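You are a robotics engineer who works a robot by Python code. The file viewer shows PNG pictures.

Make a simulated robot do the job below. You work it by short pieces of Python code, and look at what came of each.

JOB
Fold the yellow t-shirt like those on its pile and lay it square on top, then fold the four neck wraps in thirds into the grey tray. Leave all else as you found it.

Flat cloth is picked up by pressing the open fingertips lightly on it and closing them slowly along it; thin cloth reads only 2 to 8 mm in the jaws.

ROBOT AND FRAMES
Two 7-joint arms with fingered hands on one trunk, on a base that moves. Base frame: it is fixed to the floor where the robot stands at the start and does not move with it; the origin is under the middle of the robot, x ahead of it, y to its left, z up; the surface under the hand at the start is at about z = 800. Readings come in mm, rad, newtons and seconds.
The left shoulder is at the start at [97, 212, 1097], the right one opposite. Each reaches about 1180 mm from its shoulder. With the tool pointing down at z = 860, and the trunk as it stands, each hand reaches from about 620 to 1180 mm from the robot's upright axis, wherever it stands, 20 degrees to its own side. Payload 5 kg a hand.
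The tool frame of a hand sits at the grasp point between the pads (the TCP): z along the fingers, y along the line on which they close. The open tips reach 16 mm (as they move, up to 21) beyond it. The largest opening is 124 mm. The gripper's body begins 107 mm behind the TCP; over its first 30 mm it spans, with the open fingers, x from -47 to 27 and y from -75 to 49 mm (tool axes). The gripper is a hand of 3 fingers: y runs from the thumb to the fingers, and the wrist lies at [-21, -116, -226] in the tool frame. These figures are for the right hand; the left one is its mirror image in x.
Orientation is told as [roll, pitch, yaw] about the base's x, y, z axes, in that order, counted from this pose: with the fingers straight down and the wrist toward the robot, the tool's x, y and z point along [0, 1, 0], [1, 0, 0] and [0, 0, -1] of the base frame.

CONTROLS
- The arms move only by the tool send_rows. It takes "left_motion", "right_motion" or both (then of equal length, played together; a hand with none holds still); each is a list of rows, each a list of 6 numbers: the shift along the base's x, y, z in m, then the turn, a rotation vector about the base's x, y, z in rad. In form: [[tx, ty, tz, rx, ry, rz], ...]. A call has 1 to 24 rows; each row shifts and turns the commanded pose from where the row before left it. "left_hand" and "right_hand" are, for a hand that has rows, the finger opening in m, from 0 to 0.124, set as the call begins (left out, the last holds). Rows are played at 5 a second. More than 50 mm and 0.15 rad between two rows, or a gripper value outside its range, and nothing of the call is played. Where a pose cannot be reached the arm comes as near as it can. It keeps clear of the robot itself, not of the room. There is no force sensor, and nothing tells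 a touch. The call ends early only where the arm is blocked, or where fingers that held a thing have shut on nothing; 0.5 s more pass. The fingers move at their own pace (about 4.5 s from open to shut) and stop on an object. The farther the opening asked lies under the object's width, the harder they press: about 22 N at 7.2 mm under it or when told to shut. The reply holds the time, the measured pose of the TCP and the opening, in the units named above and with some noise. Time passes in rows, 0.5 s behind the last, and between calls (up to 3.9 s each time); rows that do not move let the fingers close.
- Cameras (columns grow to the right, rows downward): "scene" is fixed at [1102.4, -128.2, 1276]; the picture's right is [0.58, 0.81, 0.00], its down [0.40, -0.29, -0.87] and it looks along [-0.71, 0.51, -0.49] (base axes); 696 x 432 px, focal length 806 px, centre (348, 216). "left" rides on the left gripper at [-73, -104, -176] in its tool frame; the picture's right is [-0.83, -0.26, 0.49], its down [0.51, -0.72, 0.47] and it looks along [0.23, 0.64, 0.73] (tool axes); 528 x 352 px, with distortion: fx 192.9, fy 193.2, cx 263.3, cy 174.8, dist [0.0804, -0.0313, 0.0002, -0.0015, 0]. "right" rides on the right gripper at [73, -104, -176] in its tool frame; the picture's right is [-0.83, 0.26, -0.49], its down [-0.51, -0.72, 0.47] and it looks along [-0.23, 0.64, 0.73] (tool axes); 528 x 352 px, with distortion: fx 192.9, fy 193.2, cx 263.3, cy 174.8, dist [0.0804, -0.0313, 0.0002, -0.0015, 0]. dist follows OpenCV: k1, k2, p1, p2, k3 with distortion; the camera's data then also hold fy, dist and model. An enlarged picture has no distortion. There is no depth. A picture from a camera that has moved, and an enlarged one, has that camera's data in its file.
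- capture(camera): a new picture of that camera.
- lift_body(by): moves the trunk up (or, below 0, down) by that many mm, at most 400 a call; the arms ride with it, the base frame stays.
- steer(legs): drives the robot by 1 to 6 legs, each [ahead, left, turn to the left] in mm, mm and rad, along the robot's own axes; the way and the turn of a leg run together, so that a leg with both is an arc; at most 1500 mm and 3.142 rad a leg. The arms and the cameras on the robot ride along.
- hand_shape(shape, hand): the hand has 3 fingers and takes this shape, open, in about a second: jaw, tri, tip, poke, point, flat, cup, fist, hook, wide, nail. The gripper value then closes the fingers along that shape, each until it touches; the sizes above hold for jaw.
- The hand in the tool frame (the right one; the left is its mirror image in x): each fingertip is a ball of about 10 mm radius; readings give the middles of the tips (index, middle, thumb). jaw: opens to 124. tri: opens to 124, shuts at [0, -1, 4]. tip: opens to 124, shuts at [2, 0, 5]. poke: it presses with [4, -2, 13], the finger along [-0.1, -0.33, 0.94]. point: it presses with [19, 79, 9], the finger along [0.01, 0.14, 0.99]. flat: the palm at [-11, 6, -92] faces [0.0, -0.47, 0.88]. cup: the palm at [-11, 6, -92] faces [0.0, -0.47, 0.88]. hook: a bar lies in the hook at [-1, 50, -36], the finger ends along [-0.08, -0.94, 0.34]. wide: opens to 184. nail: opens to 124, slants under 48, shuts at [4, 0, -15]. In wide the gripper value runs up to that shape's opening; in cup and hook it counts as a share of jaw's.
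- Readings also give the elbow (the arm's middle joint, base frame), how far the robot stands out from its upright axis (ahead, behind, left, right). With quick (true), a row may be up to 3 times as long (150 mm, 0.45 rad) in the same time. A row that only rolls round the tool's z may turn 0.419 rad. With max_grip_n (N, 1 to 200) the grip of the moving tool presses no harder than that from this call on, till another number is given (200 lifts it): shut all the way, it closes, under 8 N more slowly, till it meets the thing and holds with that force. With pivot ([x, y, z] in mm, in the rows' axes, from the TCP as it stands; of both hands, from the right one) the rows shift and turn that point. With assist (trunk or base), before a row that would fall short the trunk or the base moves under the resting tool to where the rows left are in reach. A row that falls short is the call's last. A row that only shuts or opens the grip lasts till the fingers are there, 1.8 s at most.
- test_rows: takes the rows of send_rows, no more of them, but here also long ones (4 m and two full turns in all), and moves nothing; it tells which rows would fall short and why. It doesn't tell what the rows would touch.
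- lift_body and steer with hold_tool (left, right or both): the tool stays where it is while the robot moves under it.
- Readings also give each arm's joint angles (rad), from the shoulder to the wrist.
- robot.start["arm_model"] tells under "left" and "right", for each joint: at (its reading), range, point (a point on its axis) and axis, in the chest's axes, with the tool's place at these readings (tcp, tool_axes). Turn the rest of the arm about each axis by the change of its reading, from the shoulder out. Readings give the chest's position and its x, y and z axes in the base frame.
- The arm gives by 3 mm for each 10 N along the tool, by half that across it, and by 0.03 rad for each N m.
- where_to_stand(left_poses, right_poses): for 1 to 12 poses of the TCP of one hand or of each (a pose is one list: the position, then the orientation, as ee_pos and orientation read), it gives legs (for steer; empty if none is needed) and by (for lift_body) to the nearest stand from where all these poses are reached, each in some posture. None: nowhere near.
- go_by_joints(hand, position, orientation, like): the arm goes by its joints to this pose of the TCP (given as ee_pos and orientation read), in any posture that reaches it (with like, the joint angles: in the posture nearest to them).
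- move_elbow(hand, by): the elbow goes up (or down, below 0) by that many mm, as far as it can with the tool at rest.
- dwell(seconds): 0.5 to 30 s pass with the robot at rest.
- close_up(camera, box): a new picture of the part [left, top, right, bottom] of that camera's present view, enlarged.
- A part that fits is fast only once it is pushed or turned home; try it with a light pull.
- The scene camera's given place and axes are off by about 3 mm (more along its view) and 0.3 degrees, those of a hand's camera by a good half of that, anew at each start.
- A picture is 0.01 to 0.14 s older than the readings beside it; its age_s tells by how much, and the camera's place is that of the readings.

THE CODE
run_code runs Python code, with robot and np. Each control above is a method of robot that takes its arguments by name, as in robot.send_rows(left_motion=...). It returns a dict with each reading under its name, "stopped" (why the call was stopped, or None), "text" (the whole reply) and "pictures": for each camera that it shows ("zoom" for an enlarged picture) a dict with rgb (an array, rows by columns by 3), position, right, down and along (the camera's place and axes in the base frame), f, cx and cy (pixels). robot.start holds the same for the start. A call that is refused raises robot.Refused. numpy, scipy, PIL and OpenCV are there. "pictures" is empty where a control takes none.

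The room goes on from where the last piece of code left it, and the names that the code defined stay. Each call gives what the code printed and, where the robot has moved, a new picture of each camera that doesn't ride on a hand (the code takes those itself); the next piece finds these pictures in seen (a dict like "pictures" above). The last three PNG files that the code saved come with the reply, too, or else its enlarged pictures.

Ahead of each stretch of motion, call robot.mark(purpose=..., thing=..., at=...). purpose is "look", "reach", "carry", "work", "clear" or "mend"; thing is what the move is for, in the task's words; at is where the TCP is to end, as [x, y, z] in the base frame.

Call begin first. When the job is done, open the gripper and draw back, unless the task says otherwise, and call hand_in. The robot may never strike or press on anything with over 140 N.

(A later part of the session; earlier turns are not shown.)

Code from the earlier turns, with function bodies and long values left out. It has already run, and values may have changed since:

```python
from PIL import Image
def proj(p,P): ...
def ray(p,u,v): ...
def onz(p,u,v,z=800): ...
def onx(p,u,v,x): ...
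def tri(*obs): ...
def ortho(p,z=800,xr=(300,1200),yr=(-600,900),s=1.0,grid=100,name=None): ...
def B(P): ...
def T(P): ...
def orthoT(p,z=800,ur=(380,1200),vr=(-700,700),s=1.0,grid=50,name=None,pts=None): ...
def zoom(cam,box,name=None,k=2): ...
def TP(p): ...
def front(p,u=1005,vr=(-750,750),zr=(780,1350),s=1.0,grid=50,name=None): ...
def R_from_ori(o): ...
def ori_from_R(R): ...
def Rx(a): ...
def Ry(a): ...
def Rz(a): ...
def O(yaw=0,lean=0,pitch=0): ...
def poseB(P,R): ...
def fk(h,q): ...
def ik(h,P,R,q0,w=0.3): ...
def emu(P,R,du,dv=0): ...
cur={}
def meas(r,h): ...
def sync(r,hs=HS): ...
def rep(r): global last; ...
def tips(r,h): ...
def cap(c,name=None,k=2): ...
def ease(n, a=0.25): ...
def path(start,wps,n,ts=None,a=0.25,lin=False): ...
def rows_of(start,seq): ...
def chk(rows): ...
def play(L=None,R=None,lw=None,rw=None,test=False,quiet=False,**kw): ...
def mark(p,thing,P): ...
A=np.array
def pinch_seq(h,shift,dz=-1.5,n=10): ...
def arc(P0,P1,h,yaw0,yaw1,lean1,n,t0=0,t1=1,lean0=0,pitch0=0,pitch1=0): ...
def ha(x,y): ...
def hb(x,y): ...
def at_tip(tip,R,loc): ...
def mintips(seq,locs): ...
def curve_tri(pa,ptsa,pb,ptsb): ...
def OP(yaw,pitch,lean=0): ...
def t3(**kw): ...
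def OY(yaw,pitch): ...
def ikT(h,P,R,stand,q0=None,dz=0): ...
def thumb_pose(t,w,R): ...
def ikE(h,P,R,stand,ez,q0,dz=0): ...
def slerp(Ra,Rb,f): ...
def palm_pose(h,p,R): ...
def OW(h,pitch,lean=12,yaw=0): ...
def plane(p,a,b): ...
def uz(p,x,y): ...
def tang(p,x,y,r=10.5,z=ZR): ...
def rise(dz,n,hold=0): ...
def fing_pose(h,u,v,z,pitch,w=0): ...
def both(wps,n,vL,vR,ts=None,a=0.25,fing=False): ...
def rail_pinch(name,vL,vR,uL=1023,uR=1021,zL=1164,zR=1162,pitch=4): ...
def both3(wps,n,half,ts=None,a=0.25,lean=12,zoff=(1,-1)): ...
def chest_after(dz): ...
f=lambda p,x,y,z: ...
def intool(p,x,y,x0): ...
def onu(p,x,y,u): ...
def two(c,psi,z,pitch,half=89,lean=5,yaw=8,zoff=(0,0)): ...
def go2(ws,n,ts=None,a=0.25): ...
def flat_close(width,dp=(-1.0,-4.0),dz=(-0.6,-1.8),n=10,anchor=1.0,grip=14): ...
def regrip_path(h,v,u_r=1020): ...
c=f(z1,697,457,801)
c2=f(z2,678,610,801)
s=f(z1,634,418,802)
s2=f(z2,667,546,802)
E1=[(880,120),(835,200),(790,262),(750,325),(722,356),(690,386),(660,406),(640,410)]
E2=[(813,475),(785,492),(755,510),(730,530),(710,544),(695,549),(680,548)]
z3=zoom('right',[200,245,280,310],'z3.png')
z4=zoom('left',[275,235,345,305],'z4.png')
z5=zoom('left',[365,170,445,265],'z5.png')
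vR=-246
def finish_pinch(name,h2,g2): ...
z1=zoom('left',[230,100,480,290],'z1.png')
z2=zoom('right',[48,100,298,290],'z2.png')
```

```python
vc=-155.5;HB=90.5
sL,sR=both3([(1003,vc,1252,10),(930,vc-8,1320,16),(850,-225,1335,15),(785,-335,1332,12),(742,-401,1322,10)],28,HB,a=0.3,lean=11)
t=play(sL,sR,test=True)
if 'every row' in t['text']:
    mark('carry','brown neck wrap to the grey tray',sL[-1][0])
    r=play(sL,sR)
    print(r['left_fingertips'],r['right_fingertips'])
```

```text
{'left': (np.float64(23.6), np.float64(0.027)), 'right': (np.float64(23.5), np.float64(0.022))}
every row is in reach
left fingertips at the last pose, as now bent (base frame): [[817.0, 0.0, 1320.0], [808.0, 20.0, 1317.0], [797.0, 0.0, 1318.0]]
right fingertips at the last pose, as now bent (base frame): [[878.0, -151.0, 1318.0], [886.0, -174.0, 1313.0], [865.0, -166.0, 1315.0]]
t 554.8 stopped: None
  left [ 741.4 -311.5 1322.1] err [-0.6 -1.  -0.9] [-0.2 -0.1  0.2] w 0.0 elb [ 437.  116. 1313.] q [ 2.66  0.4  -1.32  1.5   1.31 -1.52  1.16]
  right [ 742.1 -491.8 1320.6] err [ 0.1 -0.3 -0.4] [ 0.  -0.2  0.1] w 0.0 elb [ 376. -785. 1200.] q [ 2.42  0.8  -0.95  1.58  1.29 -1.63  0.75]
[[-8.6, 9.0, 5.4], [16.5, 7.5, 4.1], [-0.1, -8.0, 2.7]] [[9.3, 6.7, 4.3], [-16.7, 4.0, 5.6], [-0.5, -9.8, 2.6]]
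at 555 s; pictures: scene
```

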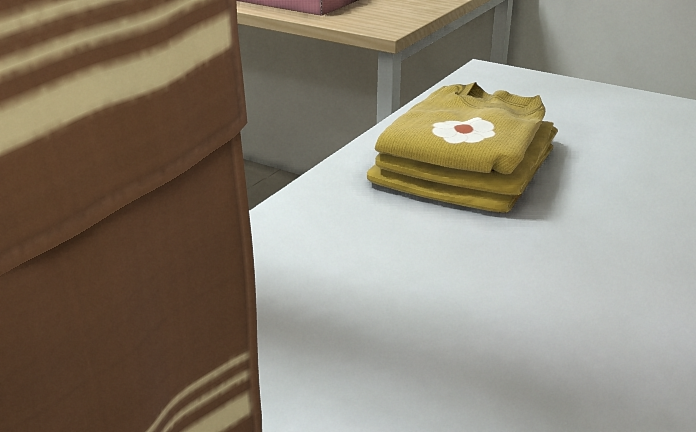

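```python
z1=zoom('left',[270,200,480,352],'z1.png');z2=zoom('right',[50,200,280,352],'z2.png');ps=cap('scene','ps.png')
```

```text
at 555 s; pictures: z1.png, z2.png, ps.png
```

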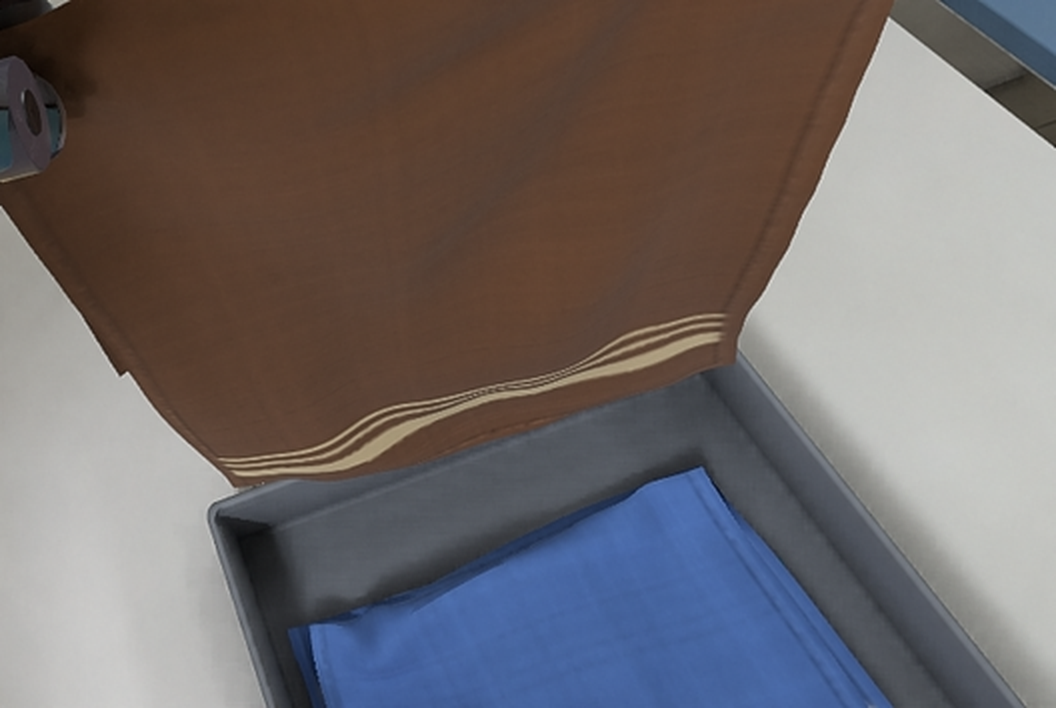

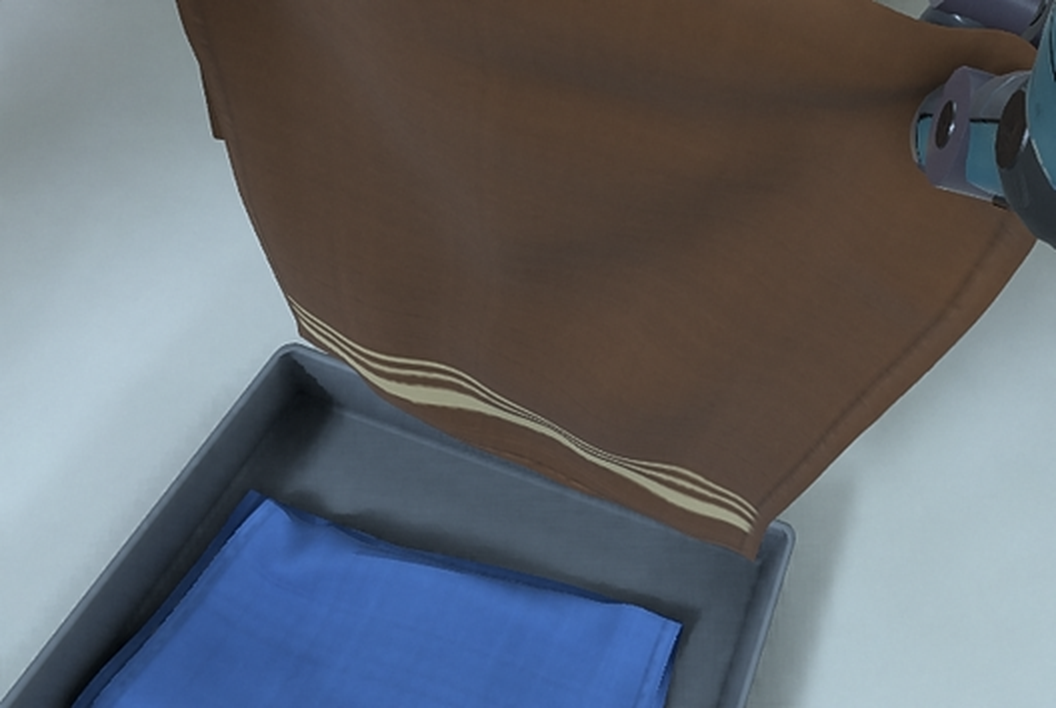

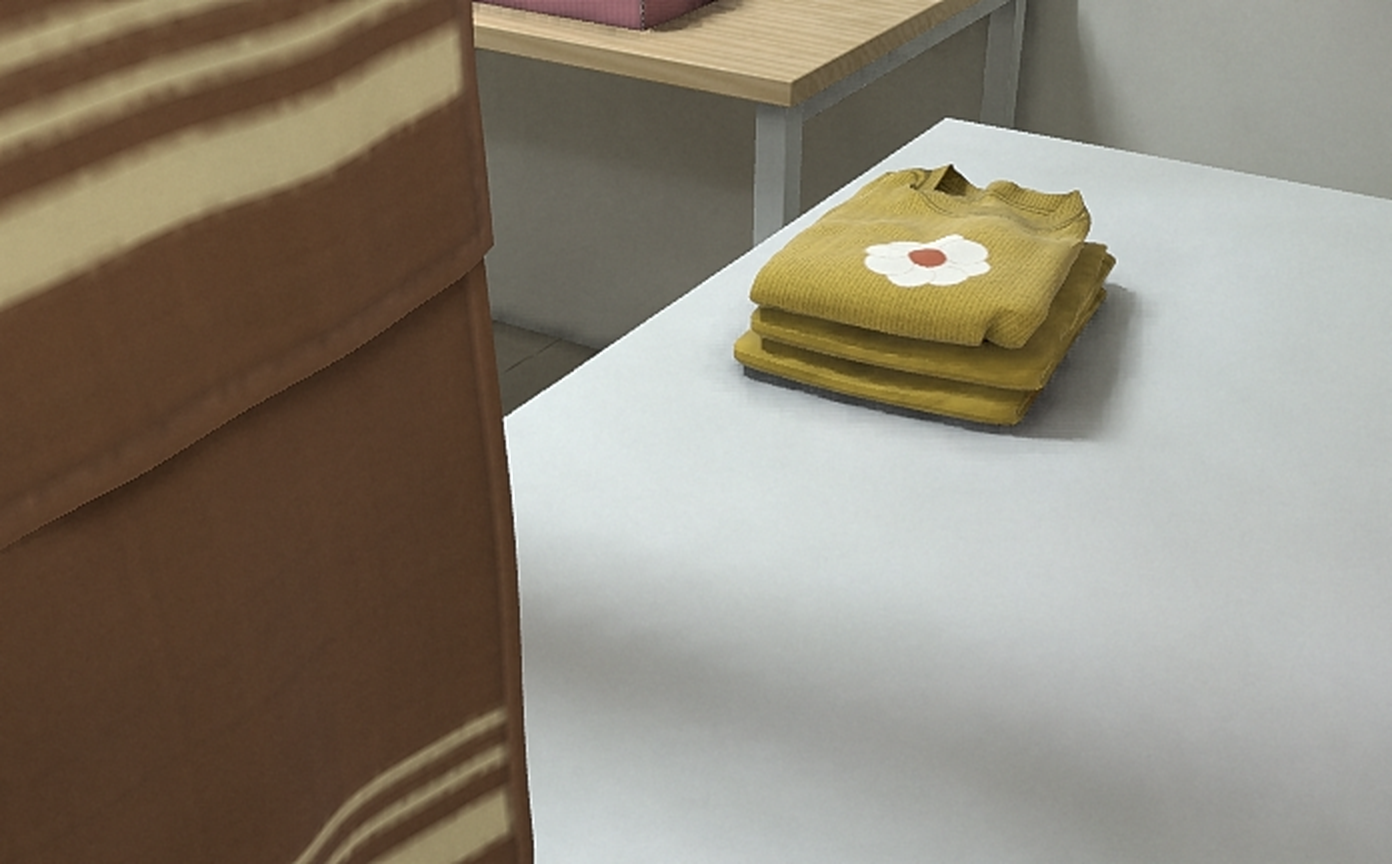

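```python
print('hem L',t3(z1=(234,487),z2=(300,335)),'hem R',t3(z1=(737,362),z2=(755,559)))
print('flap L',t3(z1=(119,376),z2=(214,137)),t3(z1=(119,376),z2=(214,137),ps=(493,246)))
print('stripe L',t3(ps=(508,815),z1=(233,474)))
print('blue L',t3(z1=(311,625),z2=(266,499)),'blue R',t3(z1=(702,467),z2=(682,625)),'tray L',t3(z1=(210,511),z2=(288,344)))
print(f(z1,311,625,826),f(z2,266,499,826),f(z1,702,467,826),f(z2,682,625,826),f(z1,210,511,869),f(z2,792,525,869))
```

```text
hem L (array([ 744., -293.,  968.]), [1.8, 1.8]) hem R (array([ 728., -527.,  949.]), [0.4, 0.4])
flap L (array([ 738., -287., 1150.]), [1.1, 1.1]) (array([ 746., -281., 1131.]), [3.0, 3.1, 0.9])
stripe L (array([ 751., -295.,  970.]), [0.1, 0.1])
blue L (array([ 705., -296.,  855.]), [2.4, 2.4]) blue R (array([ 716., -516.,  835.]), [1.4, 1.4]) tray L (array([ 758., -269.,  896.]), [1.6, 1.6])
[ 712. -293.  826.] [ 707. -289.  826.] [ 719. -518.  826.] [ 716. -517.  826.] [ 766. -265.  869.] [ 767. -552.  869.]
at 555 s; pictures: none, as the robot has not moved
```

```python
vc=-395
sL,sR=both3([(732,vc,1245,8),(715,vc,1211,7),(677,vc,1197,5),(646,vc,1167,4),(577,vc-1,1097,1),(508,vc-2,1026,-1)],32,HB,a=0.15,lean=9,ts=[70,110,160,203,290,378])
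t=play(sL,sR,test=True)
if 'every row' in t['text']:
    mark('carry','brown neck wrap: lay its first third into the grey tray',sL[-1][0])
    r=play(sL,sR)
    pl=cap('left');pr=cap('right')
    z1=zoom('left',[245,110,465,290],'z1.png');z2=zoom('right',[60,110,280,290],'z2.png')
    Image.fromarray(np.hstack([orthoT(pl,829,(440,800),(-590,-220),2.0),orthoT(pr,829,(440,800),(-590,-220),2.0)])).save('o.png')
```

```text
{'left': (np.float64(15.3), np.float64(0.009)), 'right': (np.float64(15.3), np.float64(0.009))}
every row is in reach
left fingertips at the last pose, as now bent (base frame): [[599.0, -88.0, 1022.0], [588.0, -67.0, 1019.0], [580.0, -88.0, 1023.0]]
right fingertips at the last pose, as now bent (base frame): [[660.0, -239.0, 1021.0], [667.0, -263.0, 1017.0], [648.0, -254.0, 1021.0]]
t 563.0 stopped: None
  left [ 507.8 -307.8 1026. ] err [-0.2 -1.3 -1. ] [0.1 0.  0.2] w 0.0 elb [ 445.  187. 1210.] q [ 2.44  0.56 -1.43  2.3   1.27 -1.61  1.78]
  right [ 507.7 -488.1 1024.2] err [-0.3 -0.6 -0.8] [-0.2  0.1  0.2] w 0.0 elb [ 203. -912. 1092.] q [ 2.03  1.28 -0.97  2.41  1.37 -1.5   1.15]
at 563 s; pictures: scene, z1.png, z2.png, o.png
```

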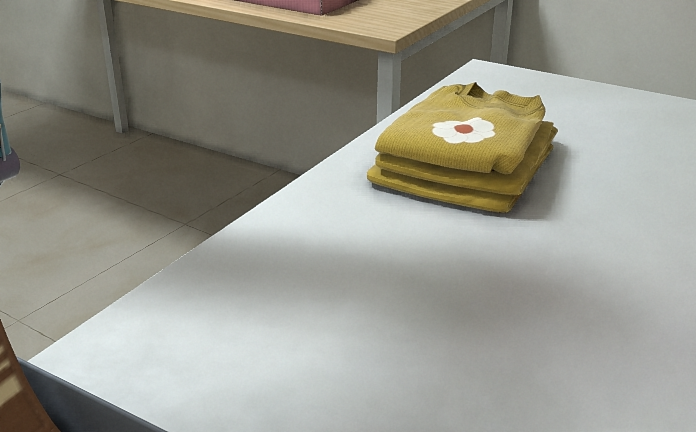

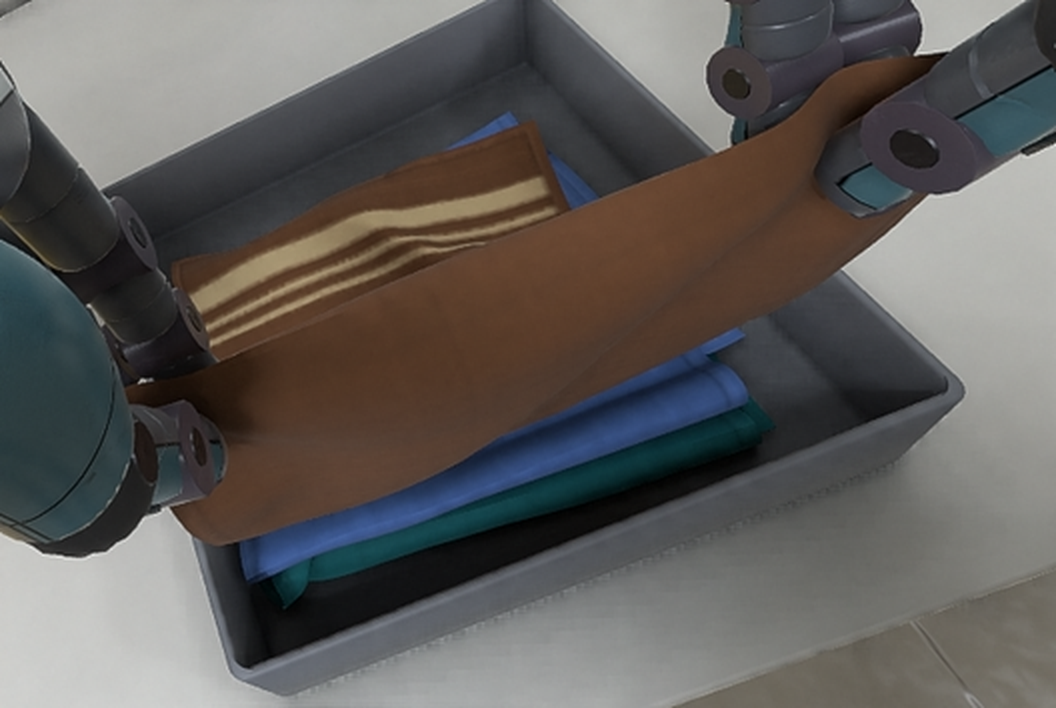

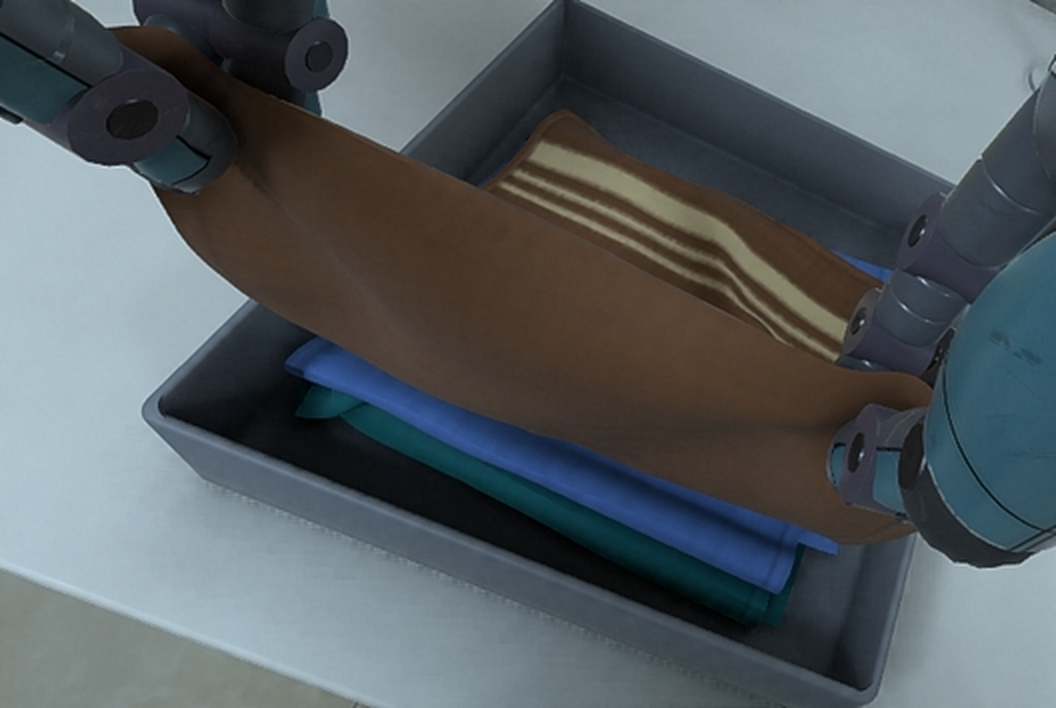

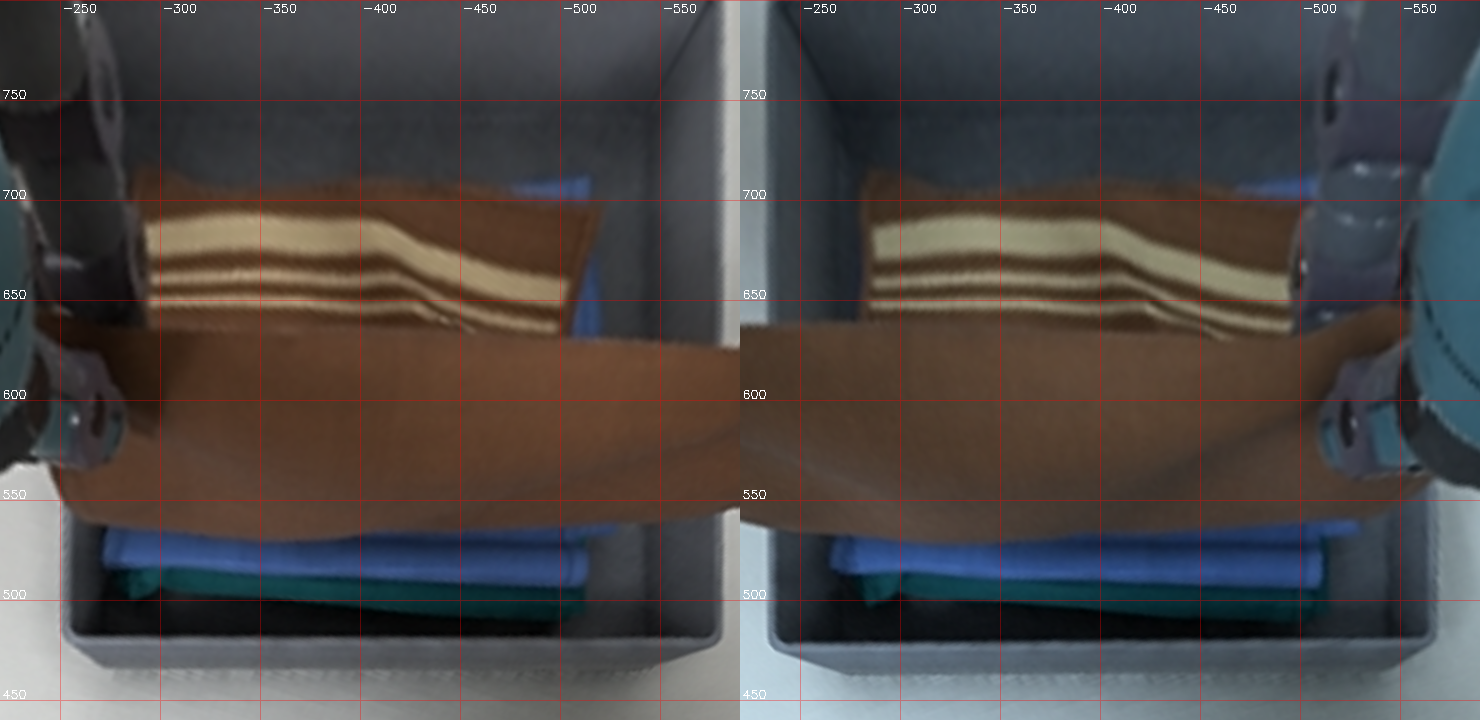

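```python
sL,sR=both3([(535,vc-1,1090,0),(578,vc-1,1152,2)],10,HB,a=0.3,lean=9)
mark('mend','brown neck wrap: pull the pleat out of its first third',sL[-1][0])
r=play(sL,sR,quiet=True)
z1=zoom('left',[245,130,465,310],'z1.png');z2=zoom('right',[60,130,280,310],'z2.png')
```

```text
at 566 s; pictures: scene, z1.png, z2.png
```

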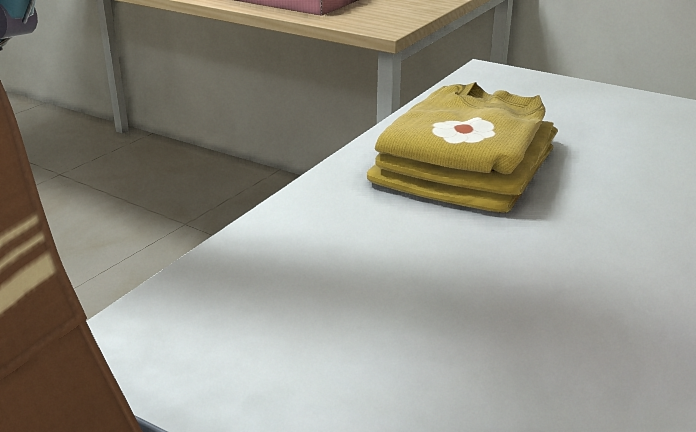

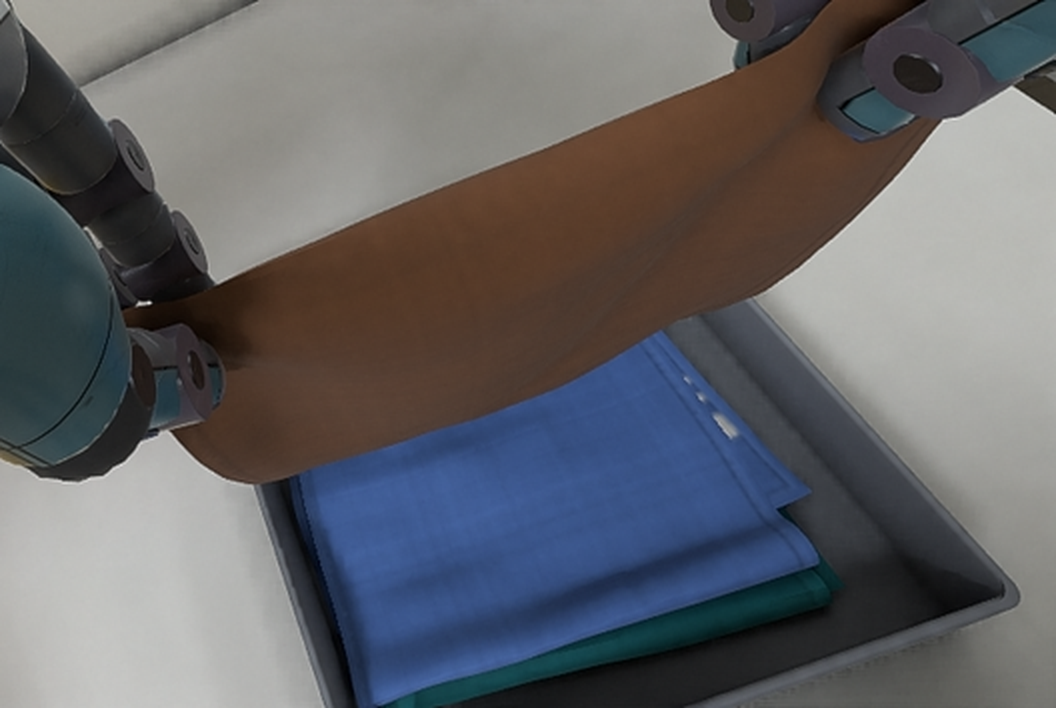

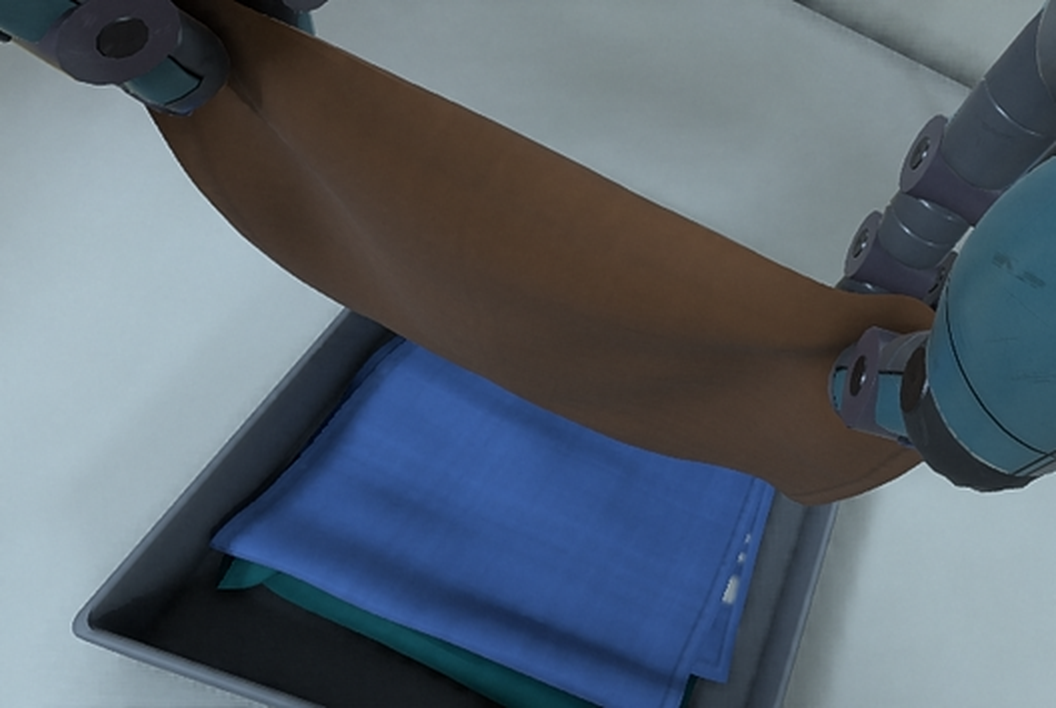

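```python
sL,sR=both3([(537,vc-1,1090,0),(508,vc-2,1026,-1)],11,HB,a=0.3,lean=9)
mark('carry','brown neck wrap: lay its first third into the grey tray',sL[-1][0])
r=play(sL,sR,quiet=True)
pl=cap('left');pr=cap('right')
z1=zoom('left',[245,110,465,290],'z1.png');z2=zoom('right',[60,110,280,290],'z2.png')
Image.fromarray(np.hstack([orthoT(pl,829,(440,800),(-590,-220),2.0),orthoT(pr,829,(440,800),(-590,-220),2.0)])).save('o.png')
```

```text
at 570 s; pictures: scene, z1.png, z2.png, o.png
```

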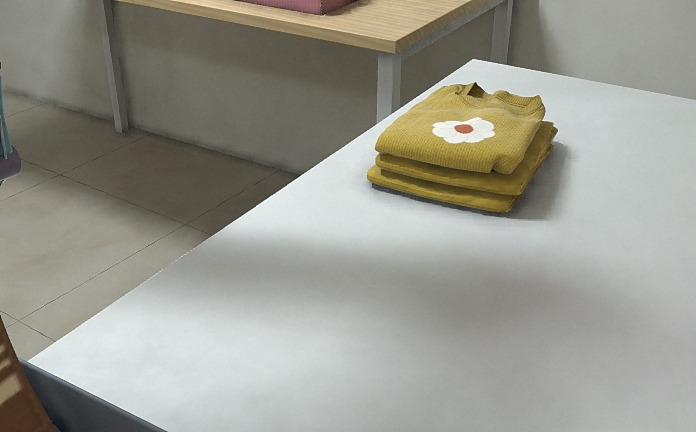

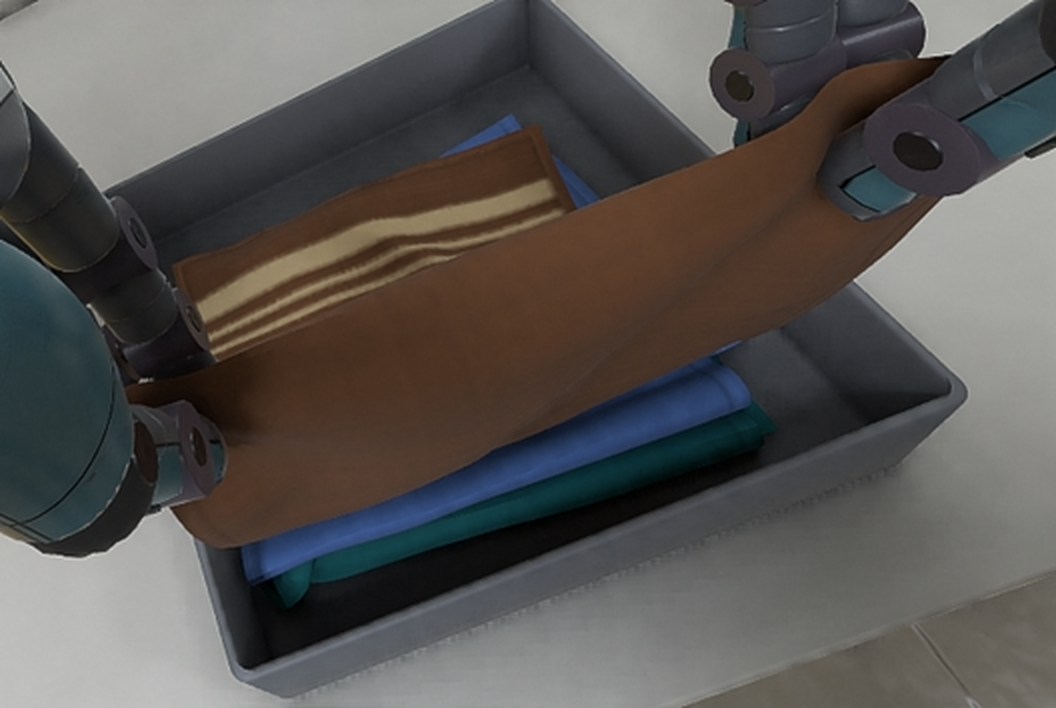

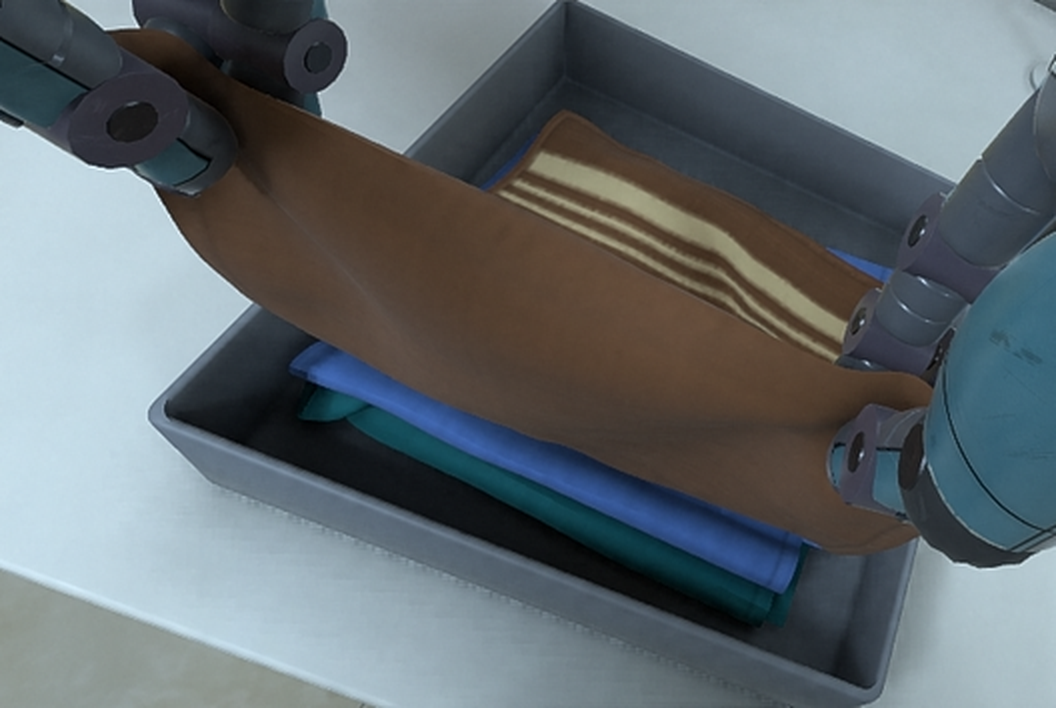

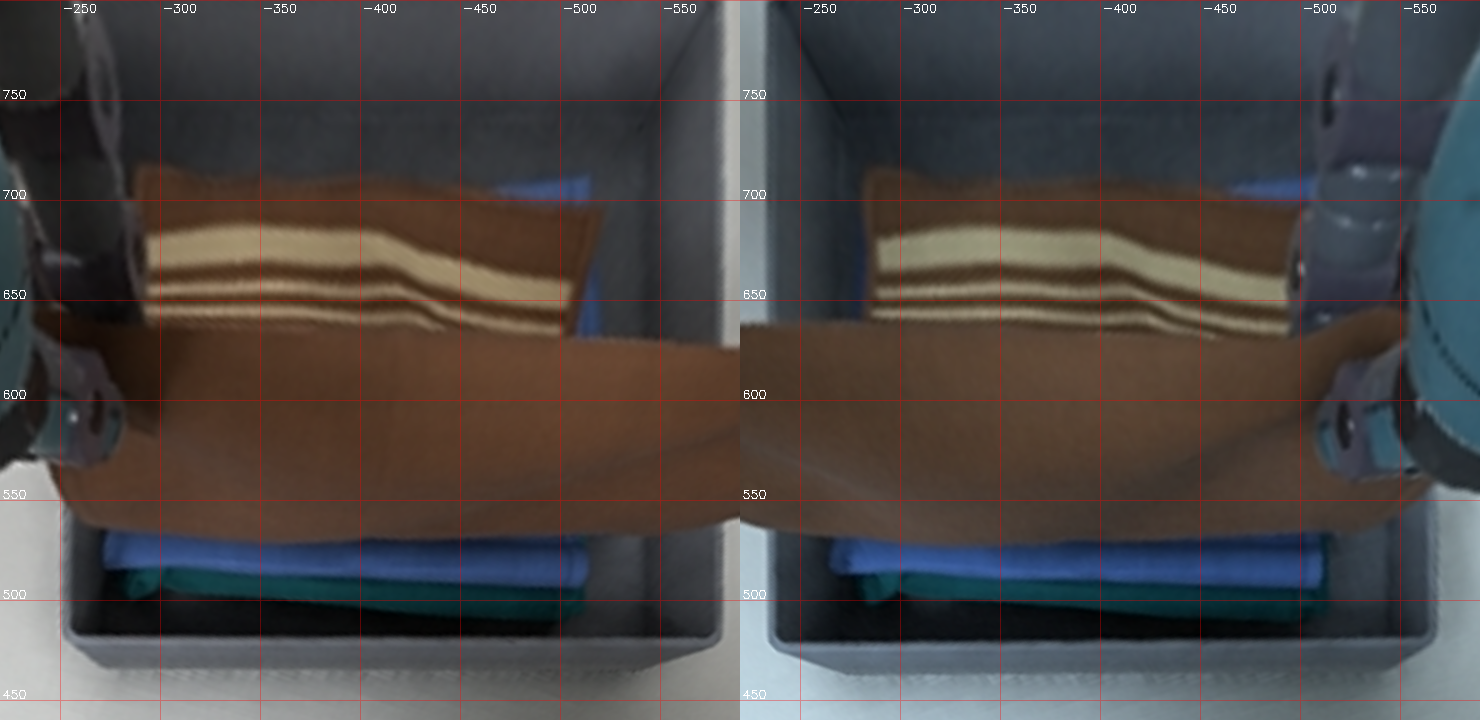

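```python
vc=-398
sL,sR=both3([(498,vc,1023,-2),(521,vc,1011,-3),(580,vc,960,-6),(645,vc,900,-9),(697,vc,853,-10)],25,HB,a=0.12,lean=9,ts=[22,62,140,228,298])
t=play(sL,sR,test=True)
if 'every row' in t['text']:
    mark('work','brown neck wrap: fold it in thirds into the grey tray',sL[-1][0])
    r=play(sL,sR)
    pl=cap('left','pl.png');pr=cap('right','pr.png')
    Image.fromarray(np.hstack([orthoT(pl,836,(440,800),(-590,-220),2.0),orthoT(pr,836,(440,800),(-590,-220),2.0)])).save('o.png')
```

```text
{'left': (np.float64(14.1), np.float64(0.009)), 'right': (np.float64(14.1), np.float64(0.009))}
every row is in reach
left fingertips at the last pose, as now bent (base frame): [[772.0, -16.0, 848.0], [761.0, 5.0, 846.0], [754.0, -15.0, 852.0]]
right fingertips at the last pose, as now bent (base frame): [[834.0, -166.0, 847.0], [840.0, -190.0, 844.0], [822.0, -181.0, 851.0]]
t 576.0 stopped: None
  left [ 697.1 -307.4  852.8] err [ 0.1  0.1 -1.2] [-0.3  0.  -0.1] w 0.0 elb [ 470.  167. 1096.] q [ 2.18  0.52 -1.58  1.82  1.13 -1.31  1.43]
  right [ 696.5 -488.   851.5] err [-0.5  0.5 -0.5] [-0.   0.   0.1] w 0.0 elb [ 306. -850. 1019.] q [ 1.86  1.01 -1.17  1.91  1.17 -1.32  0.93]
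at 576 s; pictures: scene, pl.png, pr.png, o.png
```

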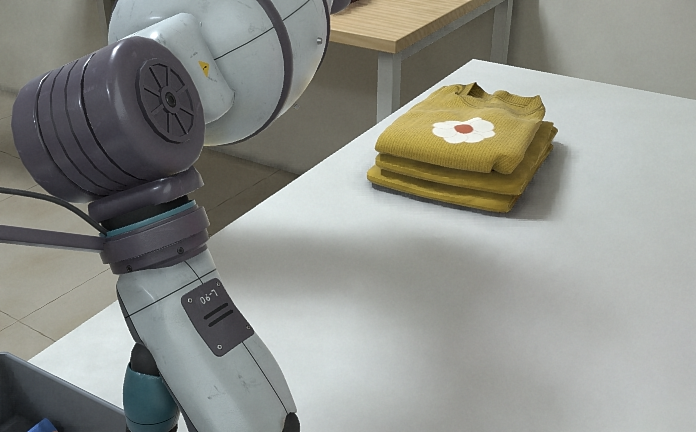

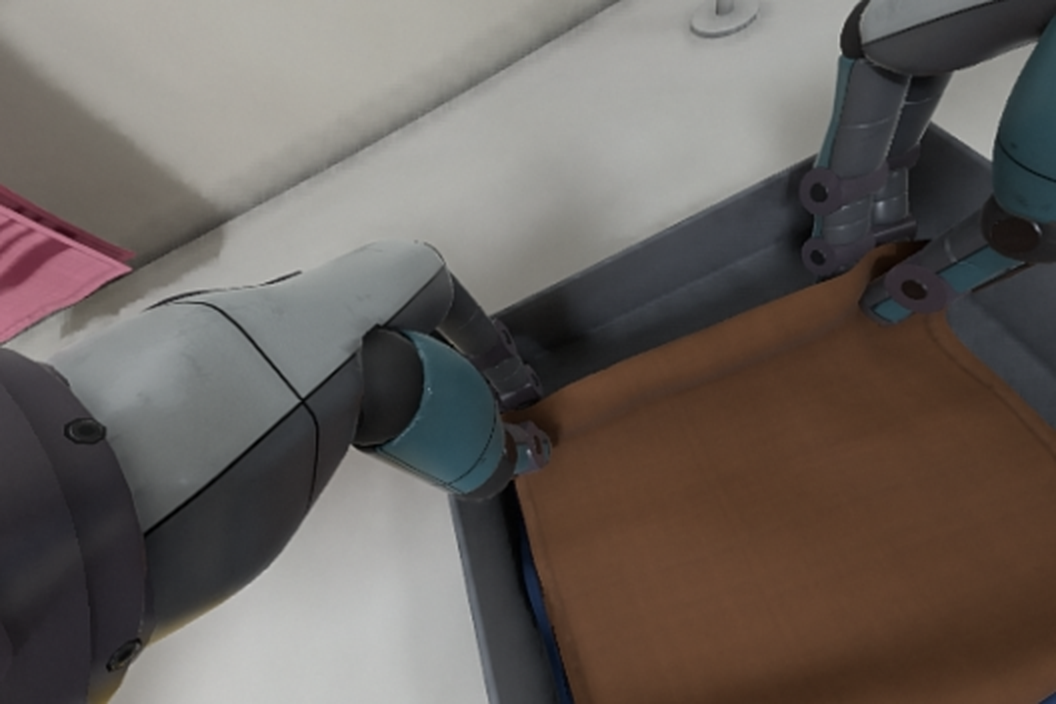

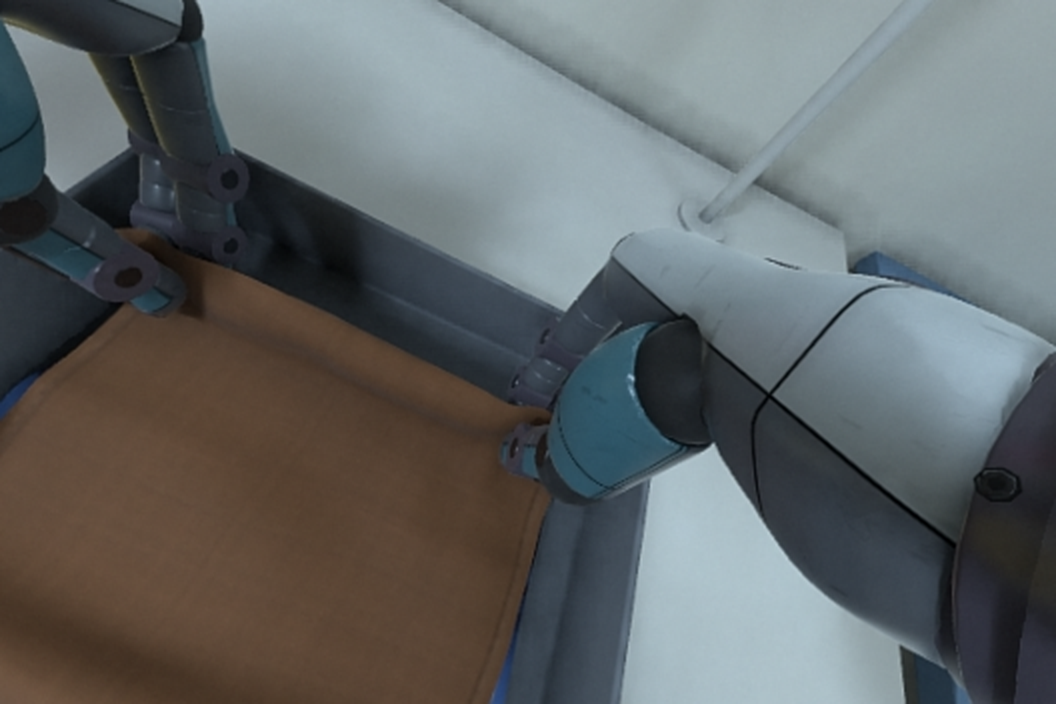

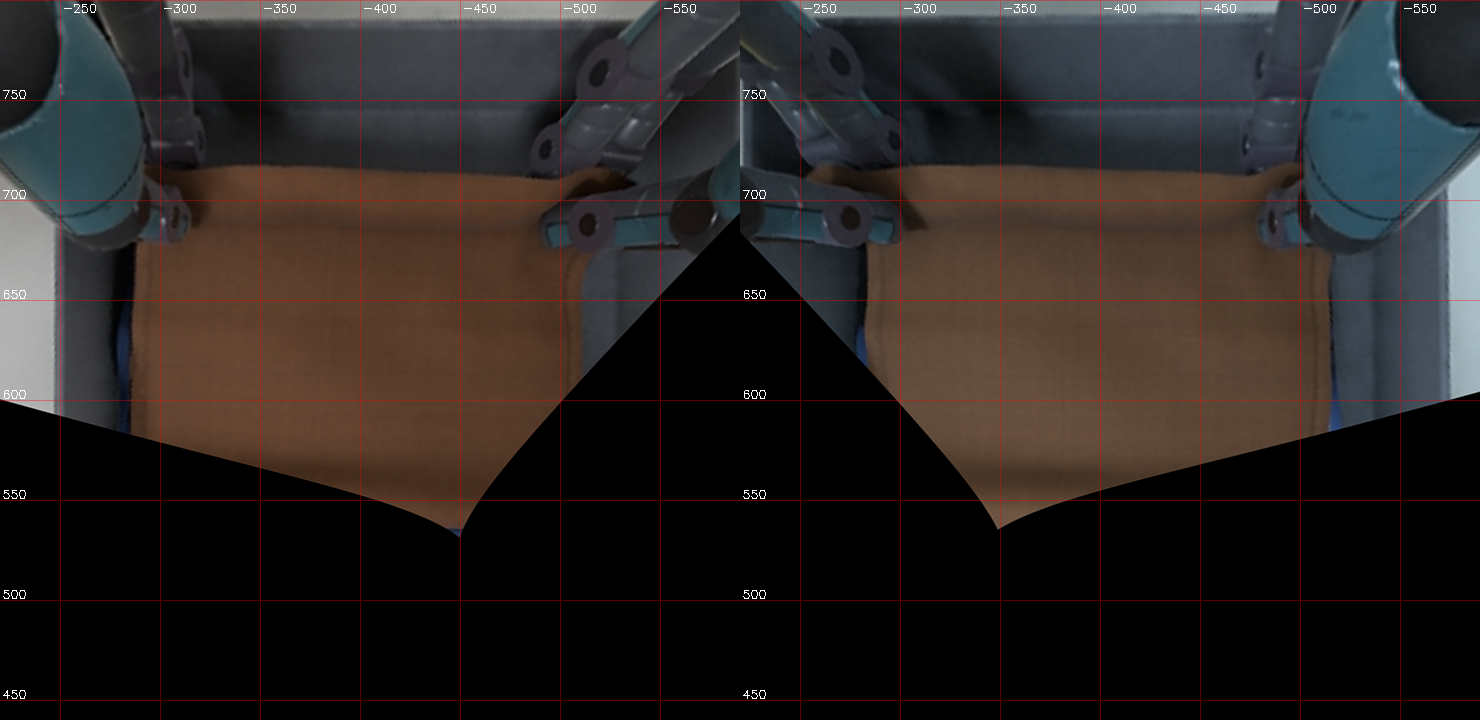

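```python
z1=zoom('left',[225,230,345,352],'z1.png');z2=zoom('right',[0,130,110,352],'z2.png');z3=zoom('scene',[0,372,90,432],'z3.png')
```

```text
at 576 s; pictures: z1.png, z2.png, z3.png
```

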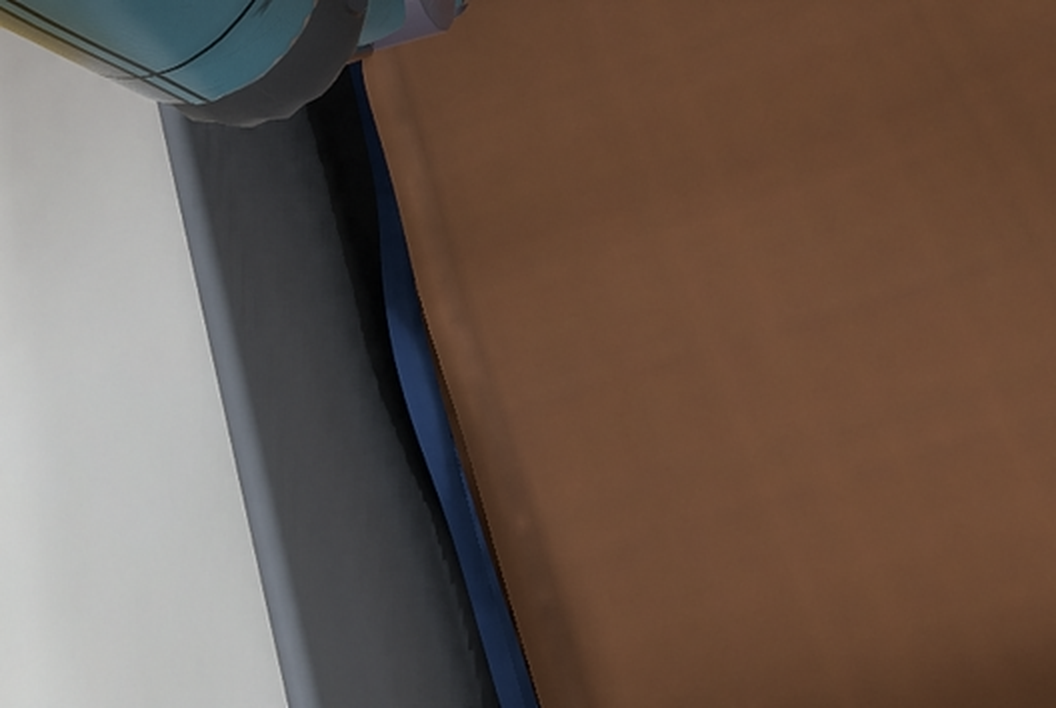

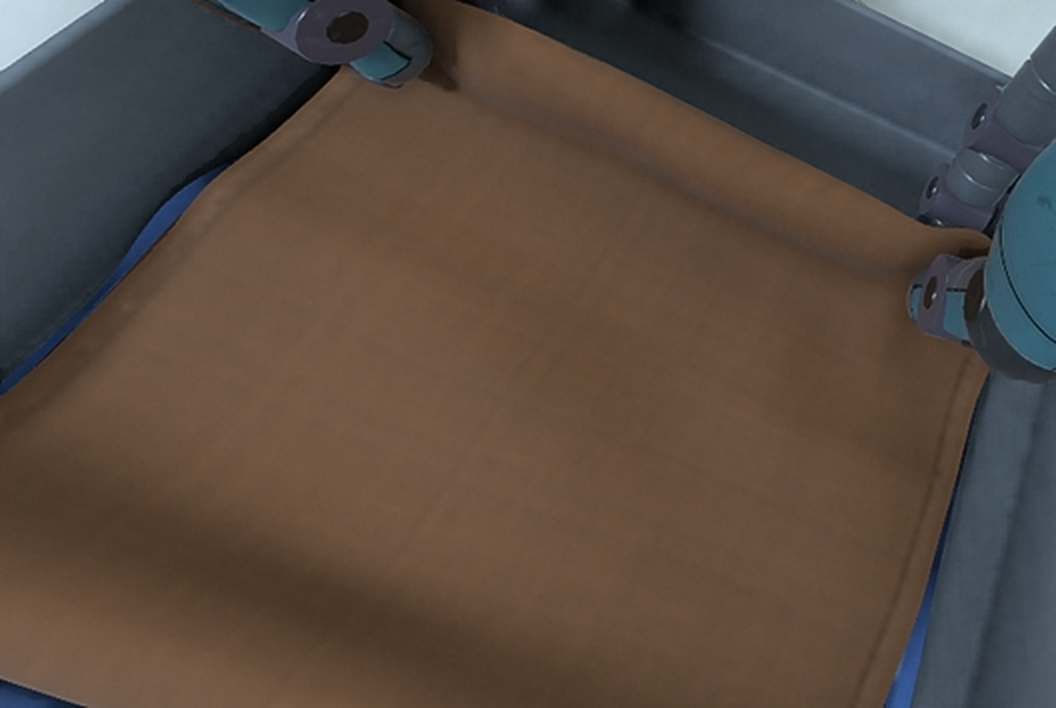

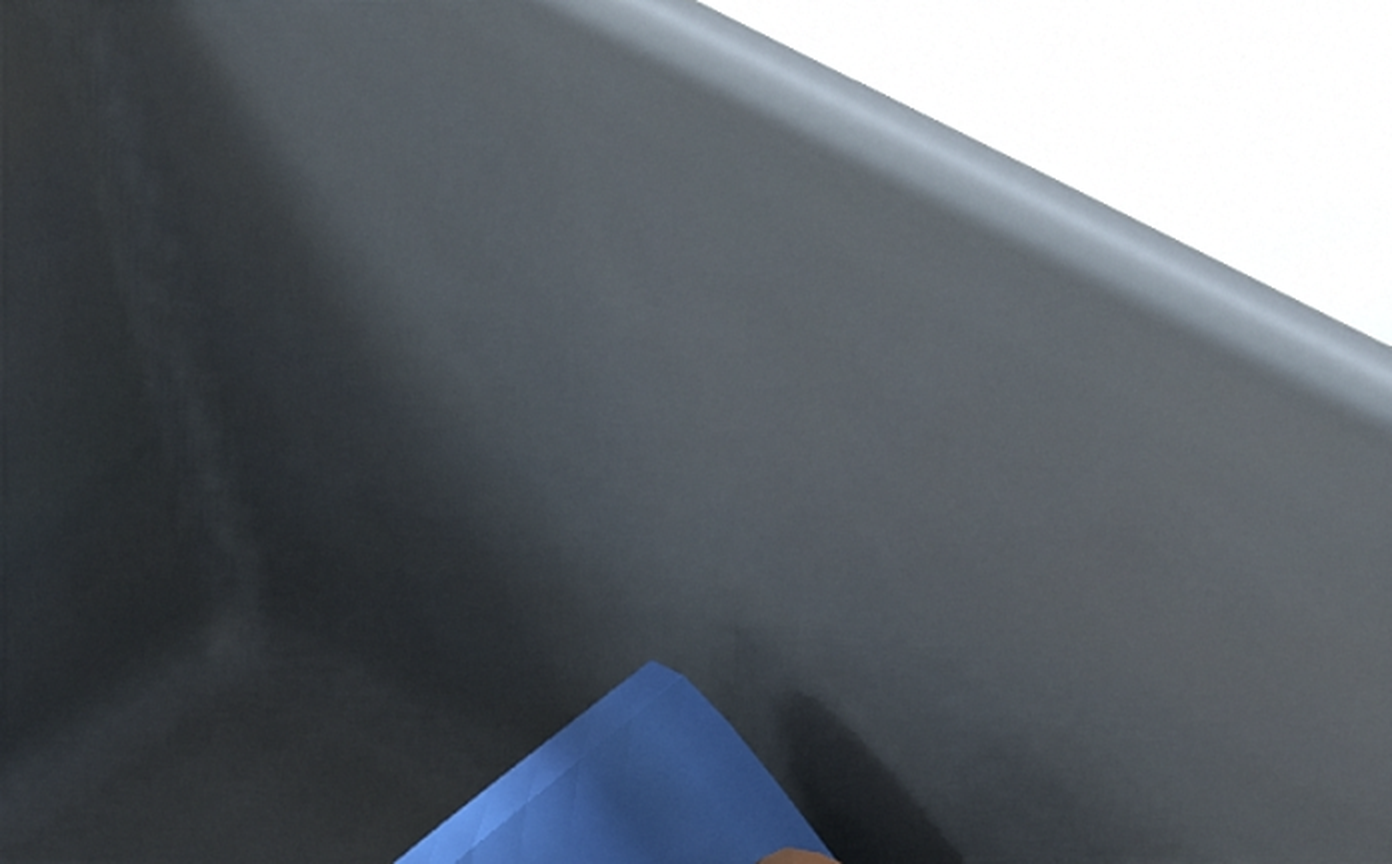

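```python
sL,sR=both3([(698,vc,855,-6),(704,vc,857,4),(704,vc,892,2),(712,vc,1005,-15)],17,HB,ts=[3,6.5,10,17],a=0.05,lean=9)
mark('clear','brown neck wrap: let go in the grey tray',sL[-1][0])
r=play(sL,sR,lw=22,rw=22)
pl=cap('left','pl.png');pr=cap('right','pr.png')
Image.fromarray(np.hstack([orthoT(pl,836,(440,800),(-590,-220),2.0),orthoT(pr,836,(440,800),(-590,-220),2.0)])).save('o.png')
z1=zoom('left',[250,150,528,352],'z1.png');z2=zoom('right',[0,150,278,352],'z2.png')
```

```text
t 580.0 stopped: None
  left [ 712.1 -307.2 1004.6] err [ 0.1  0.3 -1.4] [-0.3  0.   0.2] w 21.1 elb [ 473.  147. 1174.] q [ 2.34  0.47 -1.47  1.67  1.41 -1.46  1.28]
  right [ 711.4 -487.9 1003. ] err [-0.6  0.6 -1. ] [ 0.1 -0.1 -0.1] w 22.8 elb [ 351. -822. 1083.] q [ 2.08  0.92 -1.11  1.76  1.38 -1.58  0.86]
at 580 s; pictures: scene, o.png, z1.png, z2.png
```

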